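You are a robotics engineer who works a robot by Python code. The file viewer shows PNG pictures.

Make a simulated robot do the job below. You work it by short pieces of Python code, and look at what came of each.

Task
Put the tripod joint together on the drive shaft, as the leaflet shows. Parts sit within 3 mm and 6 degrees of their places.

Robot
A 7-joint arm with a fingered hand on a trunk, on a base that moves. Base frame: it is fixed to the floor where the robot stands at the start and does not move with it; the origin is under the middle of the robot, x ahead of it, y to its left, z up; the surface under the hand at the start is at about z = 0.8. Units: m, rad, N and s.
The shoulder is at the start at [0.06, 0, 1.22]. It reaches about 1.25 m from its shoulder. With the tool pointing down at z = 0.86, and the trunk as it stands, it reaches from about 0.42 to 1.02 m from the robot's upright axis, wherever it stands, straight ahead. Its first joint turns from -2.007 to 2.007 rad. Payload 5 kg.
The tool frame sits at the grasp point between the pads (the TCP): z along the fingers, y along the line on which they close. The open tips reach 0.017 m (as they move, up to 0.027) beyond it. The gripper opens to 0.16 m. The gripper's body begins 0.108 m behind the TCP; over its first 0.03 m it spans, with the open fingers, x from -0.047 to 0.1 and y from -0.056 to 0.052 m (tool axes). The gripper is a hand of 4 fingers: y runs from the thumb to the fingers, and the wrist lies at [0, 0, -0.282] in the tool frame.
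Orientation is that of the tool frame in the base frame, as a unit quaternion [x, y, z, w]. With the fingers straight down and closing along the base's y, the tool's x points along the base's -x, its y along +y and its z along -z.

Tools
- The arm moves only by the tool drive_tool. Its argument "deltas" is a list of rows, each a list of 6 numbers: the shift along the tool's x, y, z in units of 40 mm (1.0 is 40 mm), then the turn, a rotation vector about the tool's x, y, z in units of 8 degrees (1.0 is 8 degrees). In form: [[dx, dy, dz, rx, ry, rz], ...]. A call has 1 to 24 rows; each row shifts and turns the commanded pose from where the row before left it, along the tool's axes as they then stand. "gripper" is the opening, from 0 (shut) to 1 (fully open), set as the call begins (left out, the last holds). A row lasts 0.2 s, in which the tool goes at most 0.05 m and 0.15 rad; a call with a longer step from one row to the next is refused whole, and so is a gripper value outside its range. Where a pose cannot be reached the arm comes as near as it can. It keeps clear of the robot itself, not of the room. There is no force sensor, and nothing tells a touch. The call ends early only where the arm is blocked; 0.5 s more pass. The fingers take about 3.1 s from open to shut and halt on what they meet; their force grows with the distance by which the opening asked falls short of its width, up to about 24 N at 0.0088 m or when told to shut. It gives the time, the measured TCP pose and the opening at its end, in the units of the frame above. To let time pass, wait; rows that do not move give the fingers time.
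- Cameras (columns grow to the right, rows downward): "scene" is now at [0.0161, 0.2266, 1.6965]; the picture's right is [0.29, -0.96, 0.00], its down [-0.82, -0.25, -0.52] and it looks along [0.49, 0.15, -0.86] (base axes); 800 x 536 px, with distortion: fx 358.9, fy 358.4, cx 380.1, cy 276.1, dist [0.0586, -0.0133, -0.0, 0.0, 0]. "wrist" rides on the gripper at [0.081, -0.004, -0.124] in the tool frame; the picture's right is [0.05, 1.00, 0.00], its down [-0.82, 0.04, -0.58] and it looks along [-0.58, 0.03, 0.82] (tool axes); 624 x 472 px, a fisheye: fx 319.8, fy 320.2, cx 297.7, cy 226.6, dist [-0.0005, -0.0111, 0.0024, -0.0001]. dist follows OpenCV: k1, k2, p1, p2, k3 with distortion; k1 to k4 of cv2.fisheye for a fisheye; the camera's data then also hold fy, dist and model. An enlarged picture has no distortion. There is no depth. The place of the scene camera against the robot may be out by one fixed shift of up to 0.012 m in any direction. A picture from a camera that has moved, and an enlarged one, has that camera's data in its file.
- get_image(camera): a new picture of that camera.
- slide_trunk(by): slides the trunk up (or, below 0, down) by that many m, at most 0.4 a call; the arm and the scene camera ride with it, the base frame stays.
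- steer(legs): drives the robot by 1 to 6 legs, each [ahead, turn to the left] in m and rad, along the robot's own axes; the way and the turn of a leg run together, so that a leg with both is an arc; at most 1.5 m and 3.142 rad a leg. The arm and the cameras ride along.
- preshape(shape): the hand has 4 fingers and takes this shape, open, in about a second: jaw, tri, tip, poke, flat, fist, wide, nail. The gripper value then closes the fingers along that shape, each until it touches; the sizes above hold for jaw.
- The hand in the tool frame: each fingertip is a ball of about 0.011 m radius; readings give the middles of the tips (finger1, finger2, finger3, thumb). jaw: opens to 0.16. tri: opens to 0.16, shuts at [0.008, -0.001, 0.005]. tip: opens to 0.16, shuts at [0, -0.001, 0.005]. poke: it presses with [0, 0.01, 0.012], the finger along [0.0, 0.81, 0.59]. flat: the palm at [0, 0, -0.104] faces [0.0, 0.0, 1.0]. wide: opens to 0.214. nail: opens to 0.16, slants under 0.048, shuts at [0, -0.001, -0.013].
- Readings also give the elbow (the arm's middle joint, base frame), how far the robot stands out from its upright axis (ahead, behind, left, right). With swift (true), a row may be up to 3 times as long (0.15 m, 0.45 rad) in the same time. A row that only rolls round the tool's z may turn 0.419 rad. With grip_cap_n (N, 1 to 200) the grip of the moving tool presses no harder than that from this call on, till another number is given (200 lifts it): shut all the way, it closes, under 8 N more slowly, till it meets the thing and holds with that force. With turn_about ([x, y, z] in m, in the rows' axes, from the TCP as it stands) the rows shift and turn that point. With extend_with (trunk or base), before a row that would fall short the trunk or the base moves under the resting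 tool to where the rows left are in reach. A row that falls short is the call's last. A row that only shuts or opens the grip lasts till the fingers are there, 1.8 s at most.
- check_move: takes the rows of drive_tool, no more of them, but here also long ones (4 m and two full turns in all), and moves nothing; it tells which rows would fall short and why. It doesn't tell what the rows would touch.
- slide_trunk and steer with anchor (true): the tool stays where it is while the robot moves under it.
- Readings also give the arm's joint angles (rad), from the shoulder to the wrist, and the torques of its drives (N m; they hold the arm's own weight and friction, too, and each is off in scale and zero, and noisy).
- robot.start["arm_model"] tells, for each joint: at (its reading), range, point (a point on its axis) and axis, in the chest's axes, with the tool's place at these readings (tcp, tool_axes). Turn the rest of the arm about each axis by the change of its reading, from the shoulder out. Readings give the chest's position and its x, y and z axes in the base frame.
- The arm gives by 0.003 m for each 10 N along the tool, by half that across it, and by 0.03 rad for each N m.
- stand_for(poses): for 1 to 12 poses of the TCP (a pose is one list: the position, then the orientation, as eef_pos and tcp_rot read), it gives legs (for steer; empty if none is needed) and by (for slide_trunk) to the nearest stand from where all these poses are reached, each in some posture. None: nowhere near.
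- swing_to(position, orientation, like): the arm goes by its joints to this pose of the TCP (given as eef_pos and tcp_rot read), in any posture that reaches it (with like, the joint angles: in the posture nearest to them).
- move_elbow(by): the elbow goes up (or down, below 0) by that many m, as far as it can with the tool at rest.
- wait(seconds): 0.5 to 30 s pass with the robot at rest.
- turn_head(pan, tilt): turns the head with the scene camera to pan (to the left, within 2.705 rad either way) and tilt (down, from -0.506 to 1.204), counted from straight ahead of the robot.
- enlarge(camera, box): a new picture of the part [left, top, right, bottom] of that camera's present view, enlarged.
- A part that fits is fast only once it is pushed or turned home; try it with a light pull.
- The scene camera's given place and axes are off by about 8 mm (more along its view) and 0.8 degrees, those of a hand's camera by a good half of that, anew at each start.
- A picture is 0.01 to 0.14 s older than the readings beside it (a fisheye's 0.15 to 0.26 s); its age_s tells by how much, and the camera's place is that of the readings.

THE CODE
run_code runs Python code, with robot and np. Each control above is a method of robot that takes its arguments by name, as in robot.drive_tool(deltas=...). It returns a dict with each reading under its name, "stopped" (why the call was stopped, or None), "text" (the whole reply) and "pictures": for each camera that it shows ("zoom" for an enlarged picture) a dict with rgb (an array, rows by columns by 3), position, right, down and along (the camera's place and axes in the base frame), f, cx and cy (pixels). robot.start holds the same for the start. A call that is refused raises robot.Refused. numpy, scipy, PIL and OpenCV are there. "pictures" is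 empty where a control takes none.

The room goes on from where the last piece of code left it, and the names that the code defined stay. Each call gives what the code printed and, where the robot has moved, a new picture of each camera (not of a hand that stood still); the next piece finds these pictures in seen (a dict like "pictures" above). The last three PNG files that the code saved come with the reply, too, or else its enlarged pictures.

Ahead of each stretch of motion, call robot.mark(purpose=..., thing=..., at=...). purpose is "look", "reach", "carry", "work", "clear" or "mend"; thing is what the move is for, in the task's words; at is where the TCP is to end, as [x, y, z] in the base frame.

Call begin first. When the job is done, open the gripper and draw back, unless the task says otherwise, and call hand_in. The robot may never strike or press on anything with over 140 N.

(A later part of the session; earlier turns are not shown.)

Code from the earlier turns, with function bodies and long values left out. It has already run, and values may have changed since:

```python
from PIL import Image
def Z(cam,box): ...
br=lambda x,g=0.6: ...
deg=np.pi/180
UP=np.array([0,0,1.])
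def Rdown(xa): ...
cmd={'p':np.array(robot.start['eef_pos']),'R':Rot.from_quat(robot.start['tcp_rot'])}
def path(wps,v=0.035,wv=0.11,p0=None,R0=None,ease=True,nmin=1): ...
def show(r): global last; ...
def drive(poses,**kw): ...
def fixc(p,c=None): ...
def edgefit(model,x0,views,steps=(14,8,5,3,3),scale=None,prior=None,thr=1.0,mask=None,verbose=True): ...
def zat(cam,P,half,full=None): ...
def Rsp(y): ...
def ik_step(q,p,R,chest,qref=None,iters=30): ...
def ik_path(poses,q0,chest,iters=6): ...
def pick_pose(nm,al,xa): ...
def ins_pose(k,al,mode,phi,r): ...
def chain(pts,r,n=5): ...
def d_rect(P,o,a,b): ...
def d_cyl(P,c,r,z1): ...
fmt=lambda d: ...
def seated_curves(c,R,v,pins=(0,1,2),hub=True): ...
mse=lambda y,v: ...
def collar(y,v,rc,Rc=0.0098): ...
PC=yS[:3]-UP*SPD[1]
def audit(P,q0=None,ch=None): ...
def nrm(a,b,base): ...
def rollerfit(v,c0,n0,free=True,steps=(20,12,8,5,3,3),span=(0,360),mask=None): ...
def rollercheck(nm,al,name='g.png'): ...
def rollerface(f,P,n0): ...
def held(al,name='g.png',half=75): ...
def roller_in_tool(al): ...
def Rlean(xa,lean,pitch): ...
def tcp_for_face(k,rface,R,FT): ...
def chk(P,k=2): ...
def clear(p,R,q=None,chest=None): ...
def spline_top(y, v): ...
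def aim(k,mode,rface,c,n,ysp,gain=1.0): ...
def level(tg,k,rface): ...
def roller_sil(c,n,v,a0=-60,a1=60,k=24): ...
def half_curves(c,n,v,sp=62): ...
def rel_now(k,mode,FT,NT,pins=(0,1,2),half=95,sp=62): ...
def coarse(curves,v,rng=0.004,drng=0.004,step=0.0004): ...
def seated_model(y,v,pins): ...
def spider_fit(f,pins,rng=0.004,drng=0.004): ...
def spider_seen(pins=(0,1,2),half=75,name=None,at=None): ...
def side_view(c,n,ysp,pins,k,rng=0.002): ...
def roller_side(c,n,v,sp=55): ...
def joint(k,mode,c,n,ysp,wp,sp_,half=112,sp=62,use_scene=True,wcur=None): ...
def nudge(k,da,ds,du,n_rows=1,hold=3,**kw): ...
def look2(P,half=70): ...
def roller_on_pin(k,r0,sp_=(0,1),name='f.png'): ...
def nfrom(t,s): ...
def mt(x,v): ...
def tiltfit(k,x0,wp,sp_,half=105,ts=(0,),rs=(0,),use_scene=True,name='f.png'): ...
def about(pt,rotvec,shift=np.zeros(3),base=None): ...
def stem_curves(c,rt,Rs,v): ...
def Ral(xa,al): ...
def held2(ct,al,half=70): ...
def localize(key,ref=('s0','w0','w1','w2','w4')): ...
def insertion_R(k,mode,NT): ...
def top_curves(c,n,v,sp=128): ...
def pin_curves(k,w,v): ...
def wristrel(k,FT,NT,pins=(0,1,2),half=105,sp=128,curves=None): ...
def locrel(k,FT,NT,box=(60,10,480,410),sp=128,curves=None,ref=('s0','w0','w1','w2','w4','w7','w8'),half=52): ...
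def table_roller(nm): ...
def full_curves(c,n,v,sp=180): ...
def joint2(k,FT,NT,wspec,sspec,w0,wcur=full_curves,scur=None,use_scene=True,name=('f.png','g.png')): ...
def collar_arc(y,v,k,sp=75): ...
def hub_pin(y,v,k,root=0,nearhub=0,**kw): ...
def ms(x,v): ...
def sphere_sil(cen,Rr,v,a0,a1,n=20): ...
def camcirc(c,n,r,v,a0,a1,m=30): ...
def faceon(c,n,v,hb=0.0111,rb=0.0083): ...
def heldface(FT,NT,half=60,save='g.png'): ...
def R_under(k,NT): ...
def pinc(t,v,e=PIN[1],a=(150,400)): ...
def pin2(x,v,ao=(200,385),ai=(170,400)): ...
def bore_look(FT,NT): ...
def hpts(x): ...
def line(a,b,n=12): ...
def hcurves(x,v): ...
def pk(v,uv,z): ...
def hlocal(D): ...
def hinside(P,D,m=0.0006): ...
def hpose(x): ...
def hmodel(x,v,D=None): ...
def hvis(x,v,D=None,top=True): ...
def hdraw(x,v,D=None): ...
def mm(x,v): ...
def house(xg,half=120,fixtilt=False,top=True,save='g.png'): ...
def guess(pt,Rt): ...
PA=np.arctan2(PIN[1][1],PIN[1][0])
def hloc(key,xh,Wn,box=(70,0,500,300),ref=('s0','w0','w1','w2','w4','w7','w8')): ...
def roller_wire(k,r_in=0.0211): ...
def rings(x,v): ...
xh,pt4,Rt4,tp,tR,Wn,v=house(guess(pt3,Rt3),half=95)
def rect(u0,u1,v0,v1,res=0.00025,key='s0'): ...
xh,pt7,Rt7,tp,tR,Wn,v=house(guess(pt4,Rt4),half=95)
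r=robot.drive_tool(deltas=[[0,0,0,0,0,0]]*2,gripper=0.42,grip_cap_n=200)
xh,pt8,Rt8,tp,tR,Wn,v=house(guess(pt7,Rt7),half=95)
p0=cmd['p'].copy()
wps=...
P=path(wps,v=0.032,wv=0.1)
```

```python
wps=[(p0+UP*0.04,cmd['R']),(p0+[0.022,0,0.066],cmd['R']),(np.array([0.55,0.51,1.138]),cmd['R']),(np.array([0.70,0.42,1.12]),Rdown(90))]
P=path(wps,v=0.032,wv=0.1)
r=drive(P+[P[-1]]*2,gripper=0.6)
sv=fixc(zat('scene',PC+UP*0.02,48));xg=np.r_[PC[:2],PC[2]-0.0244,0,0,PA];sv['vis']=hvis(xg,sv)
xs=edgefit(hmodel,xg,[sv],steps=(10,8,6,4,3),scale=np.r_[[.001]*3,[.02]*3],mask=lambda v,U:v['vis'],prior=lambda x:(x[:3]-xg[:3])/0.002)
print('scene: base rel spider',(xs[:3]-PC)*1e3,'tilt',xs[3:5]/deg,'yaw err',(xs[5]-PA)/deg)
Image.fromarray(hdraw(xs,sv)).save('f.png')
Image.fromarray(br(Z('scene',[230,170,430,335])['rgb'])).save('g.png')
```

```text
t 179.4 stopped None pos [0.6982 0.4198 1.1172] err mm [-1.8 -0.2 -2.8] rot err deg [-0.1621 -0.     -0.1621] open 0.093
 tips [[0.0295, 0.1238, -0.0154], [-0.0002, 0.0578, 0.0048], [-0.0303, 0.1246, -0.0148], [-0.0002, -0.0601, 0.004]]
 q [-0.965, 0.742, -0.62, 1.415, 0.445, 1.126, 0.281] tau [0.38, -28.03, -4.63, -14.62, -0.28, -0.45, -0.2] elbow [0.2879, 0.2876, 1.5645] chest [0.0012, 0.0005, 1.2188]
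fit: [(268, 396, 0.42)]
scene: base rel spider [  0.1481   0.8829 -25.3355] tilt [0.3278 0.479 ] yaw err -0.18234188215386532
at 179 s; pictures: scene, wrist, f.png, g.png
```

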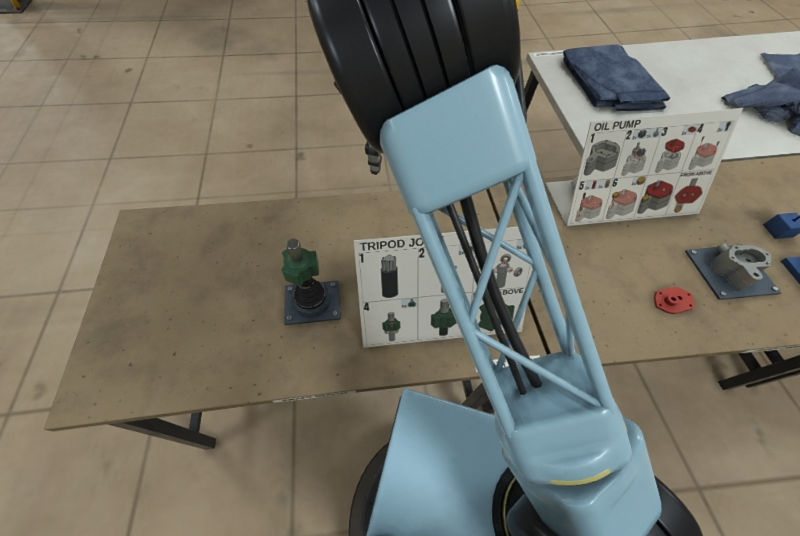

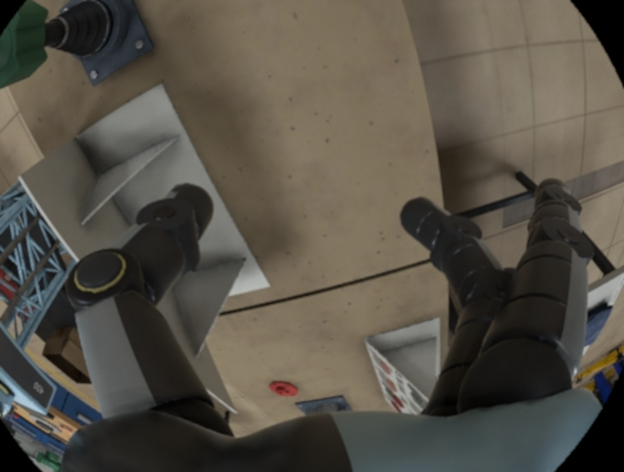

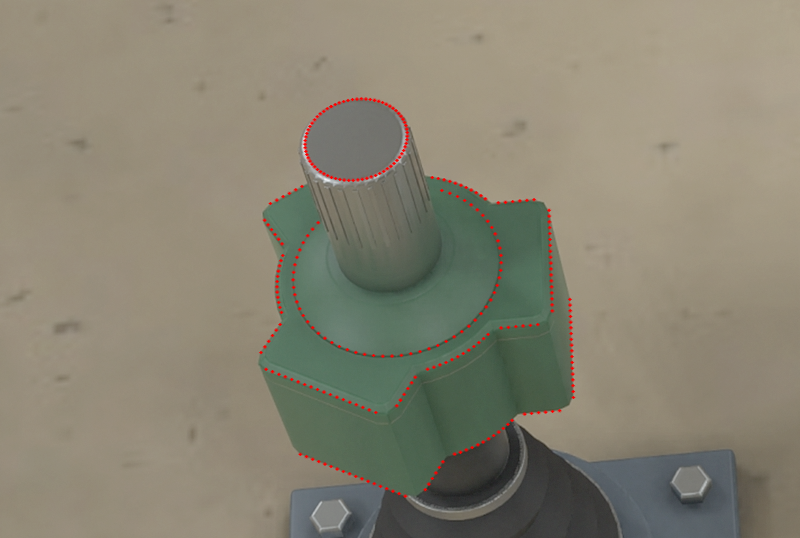

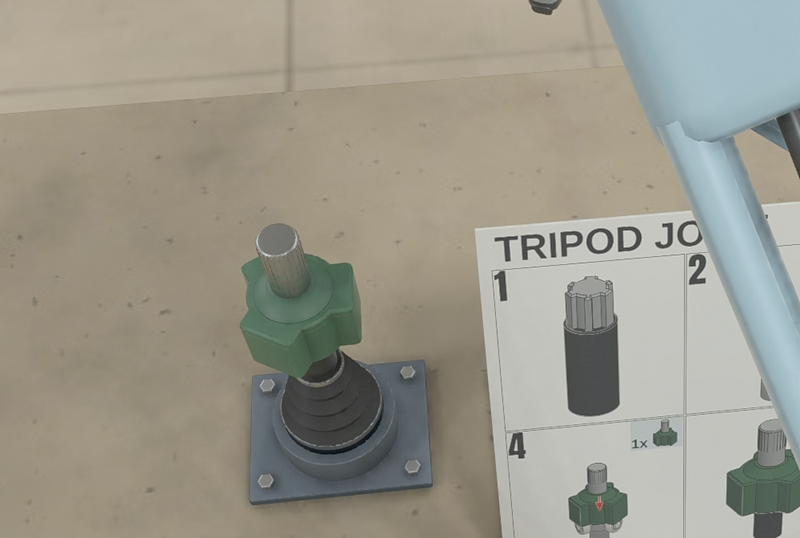

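Request:
hand_in()

```text
Handed in.
```

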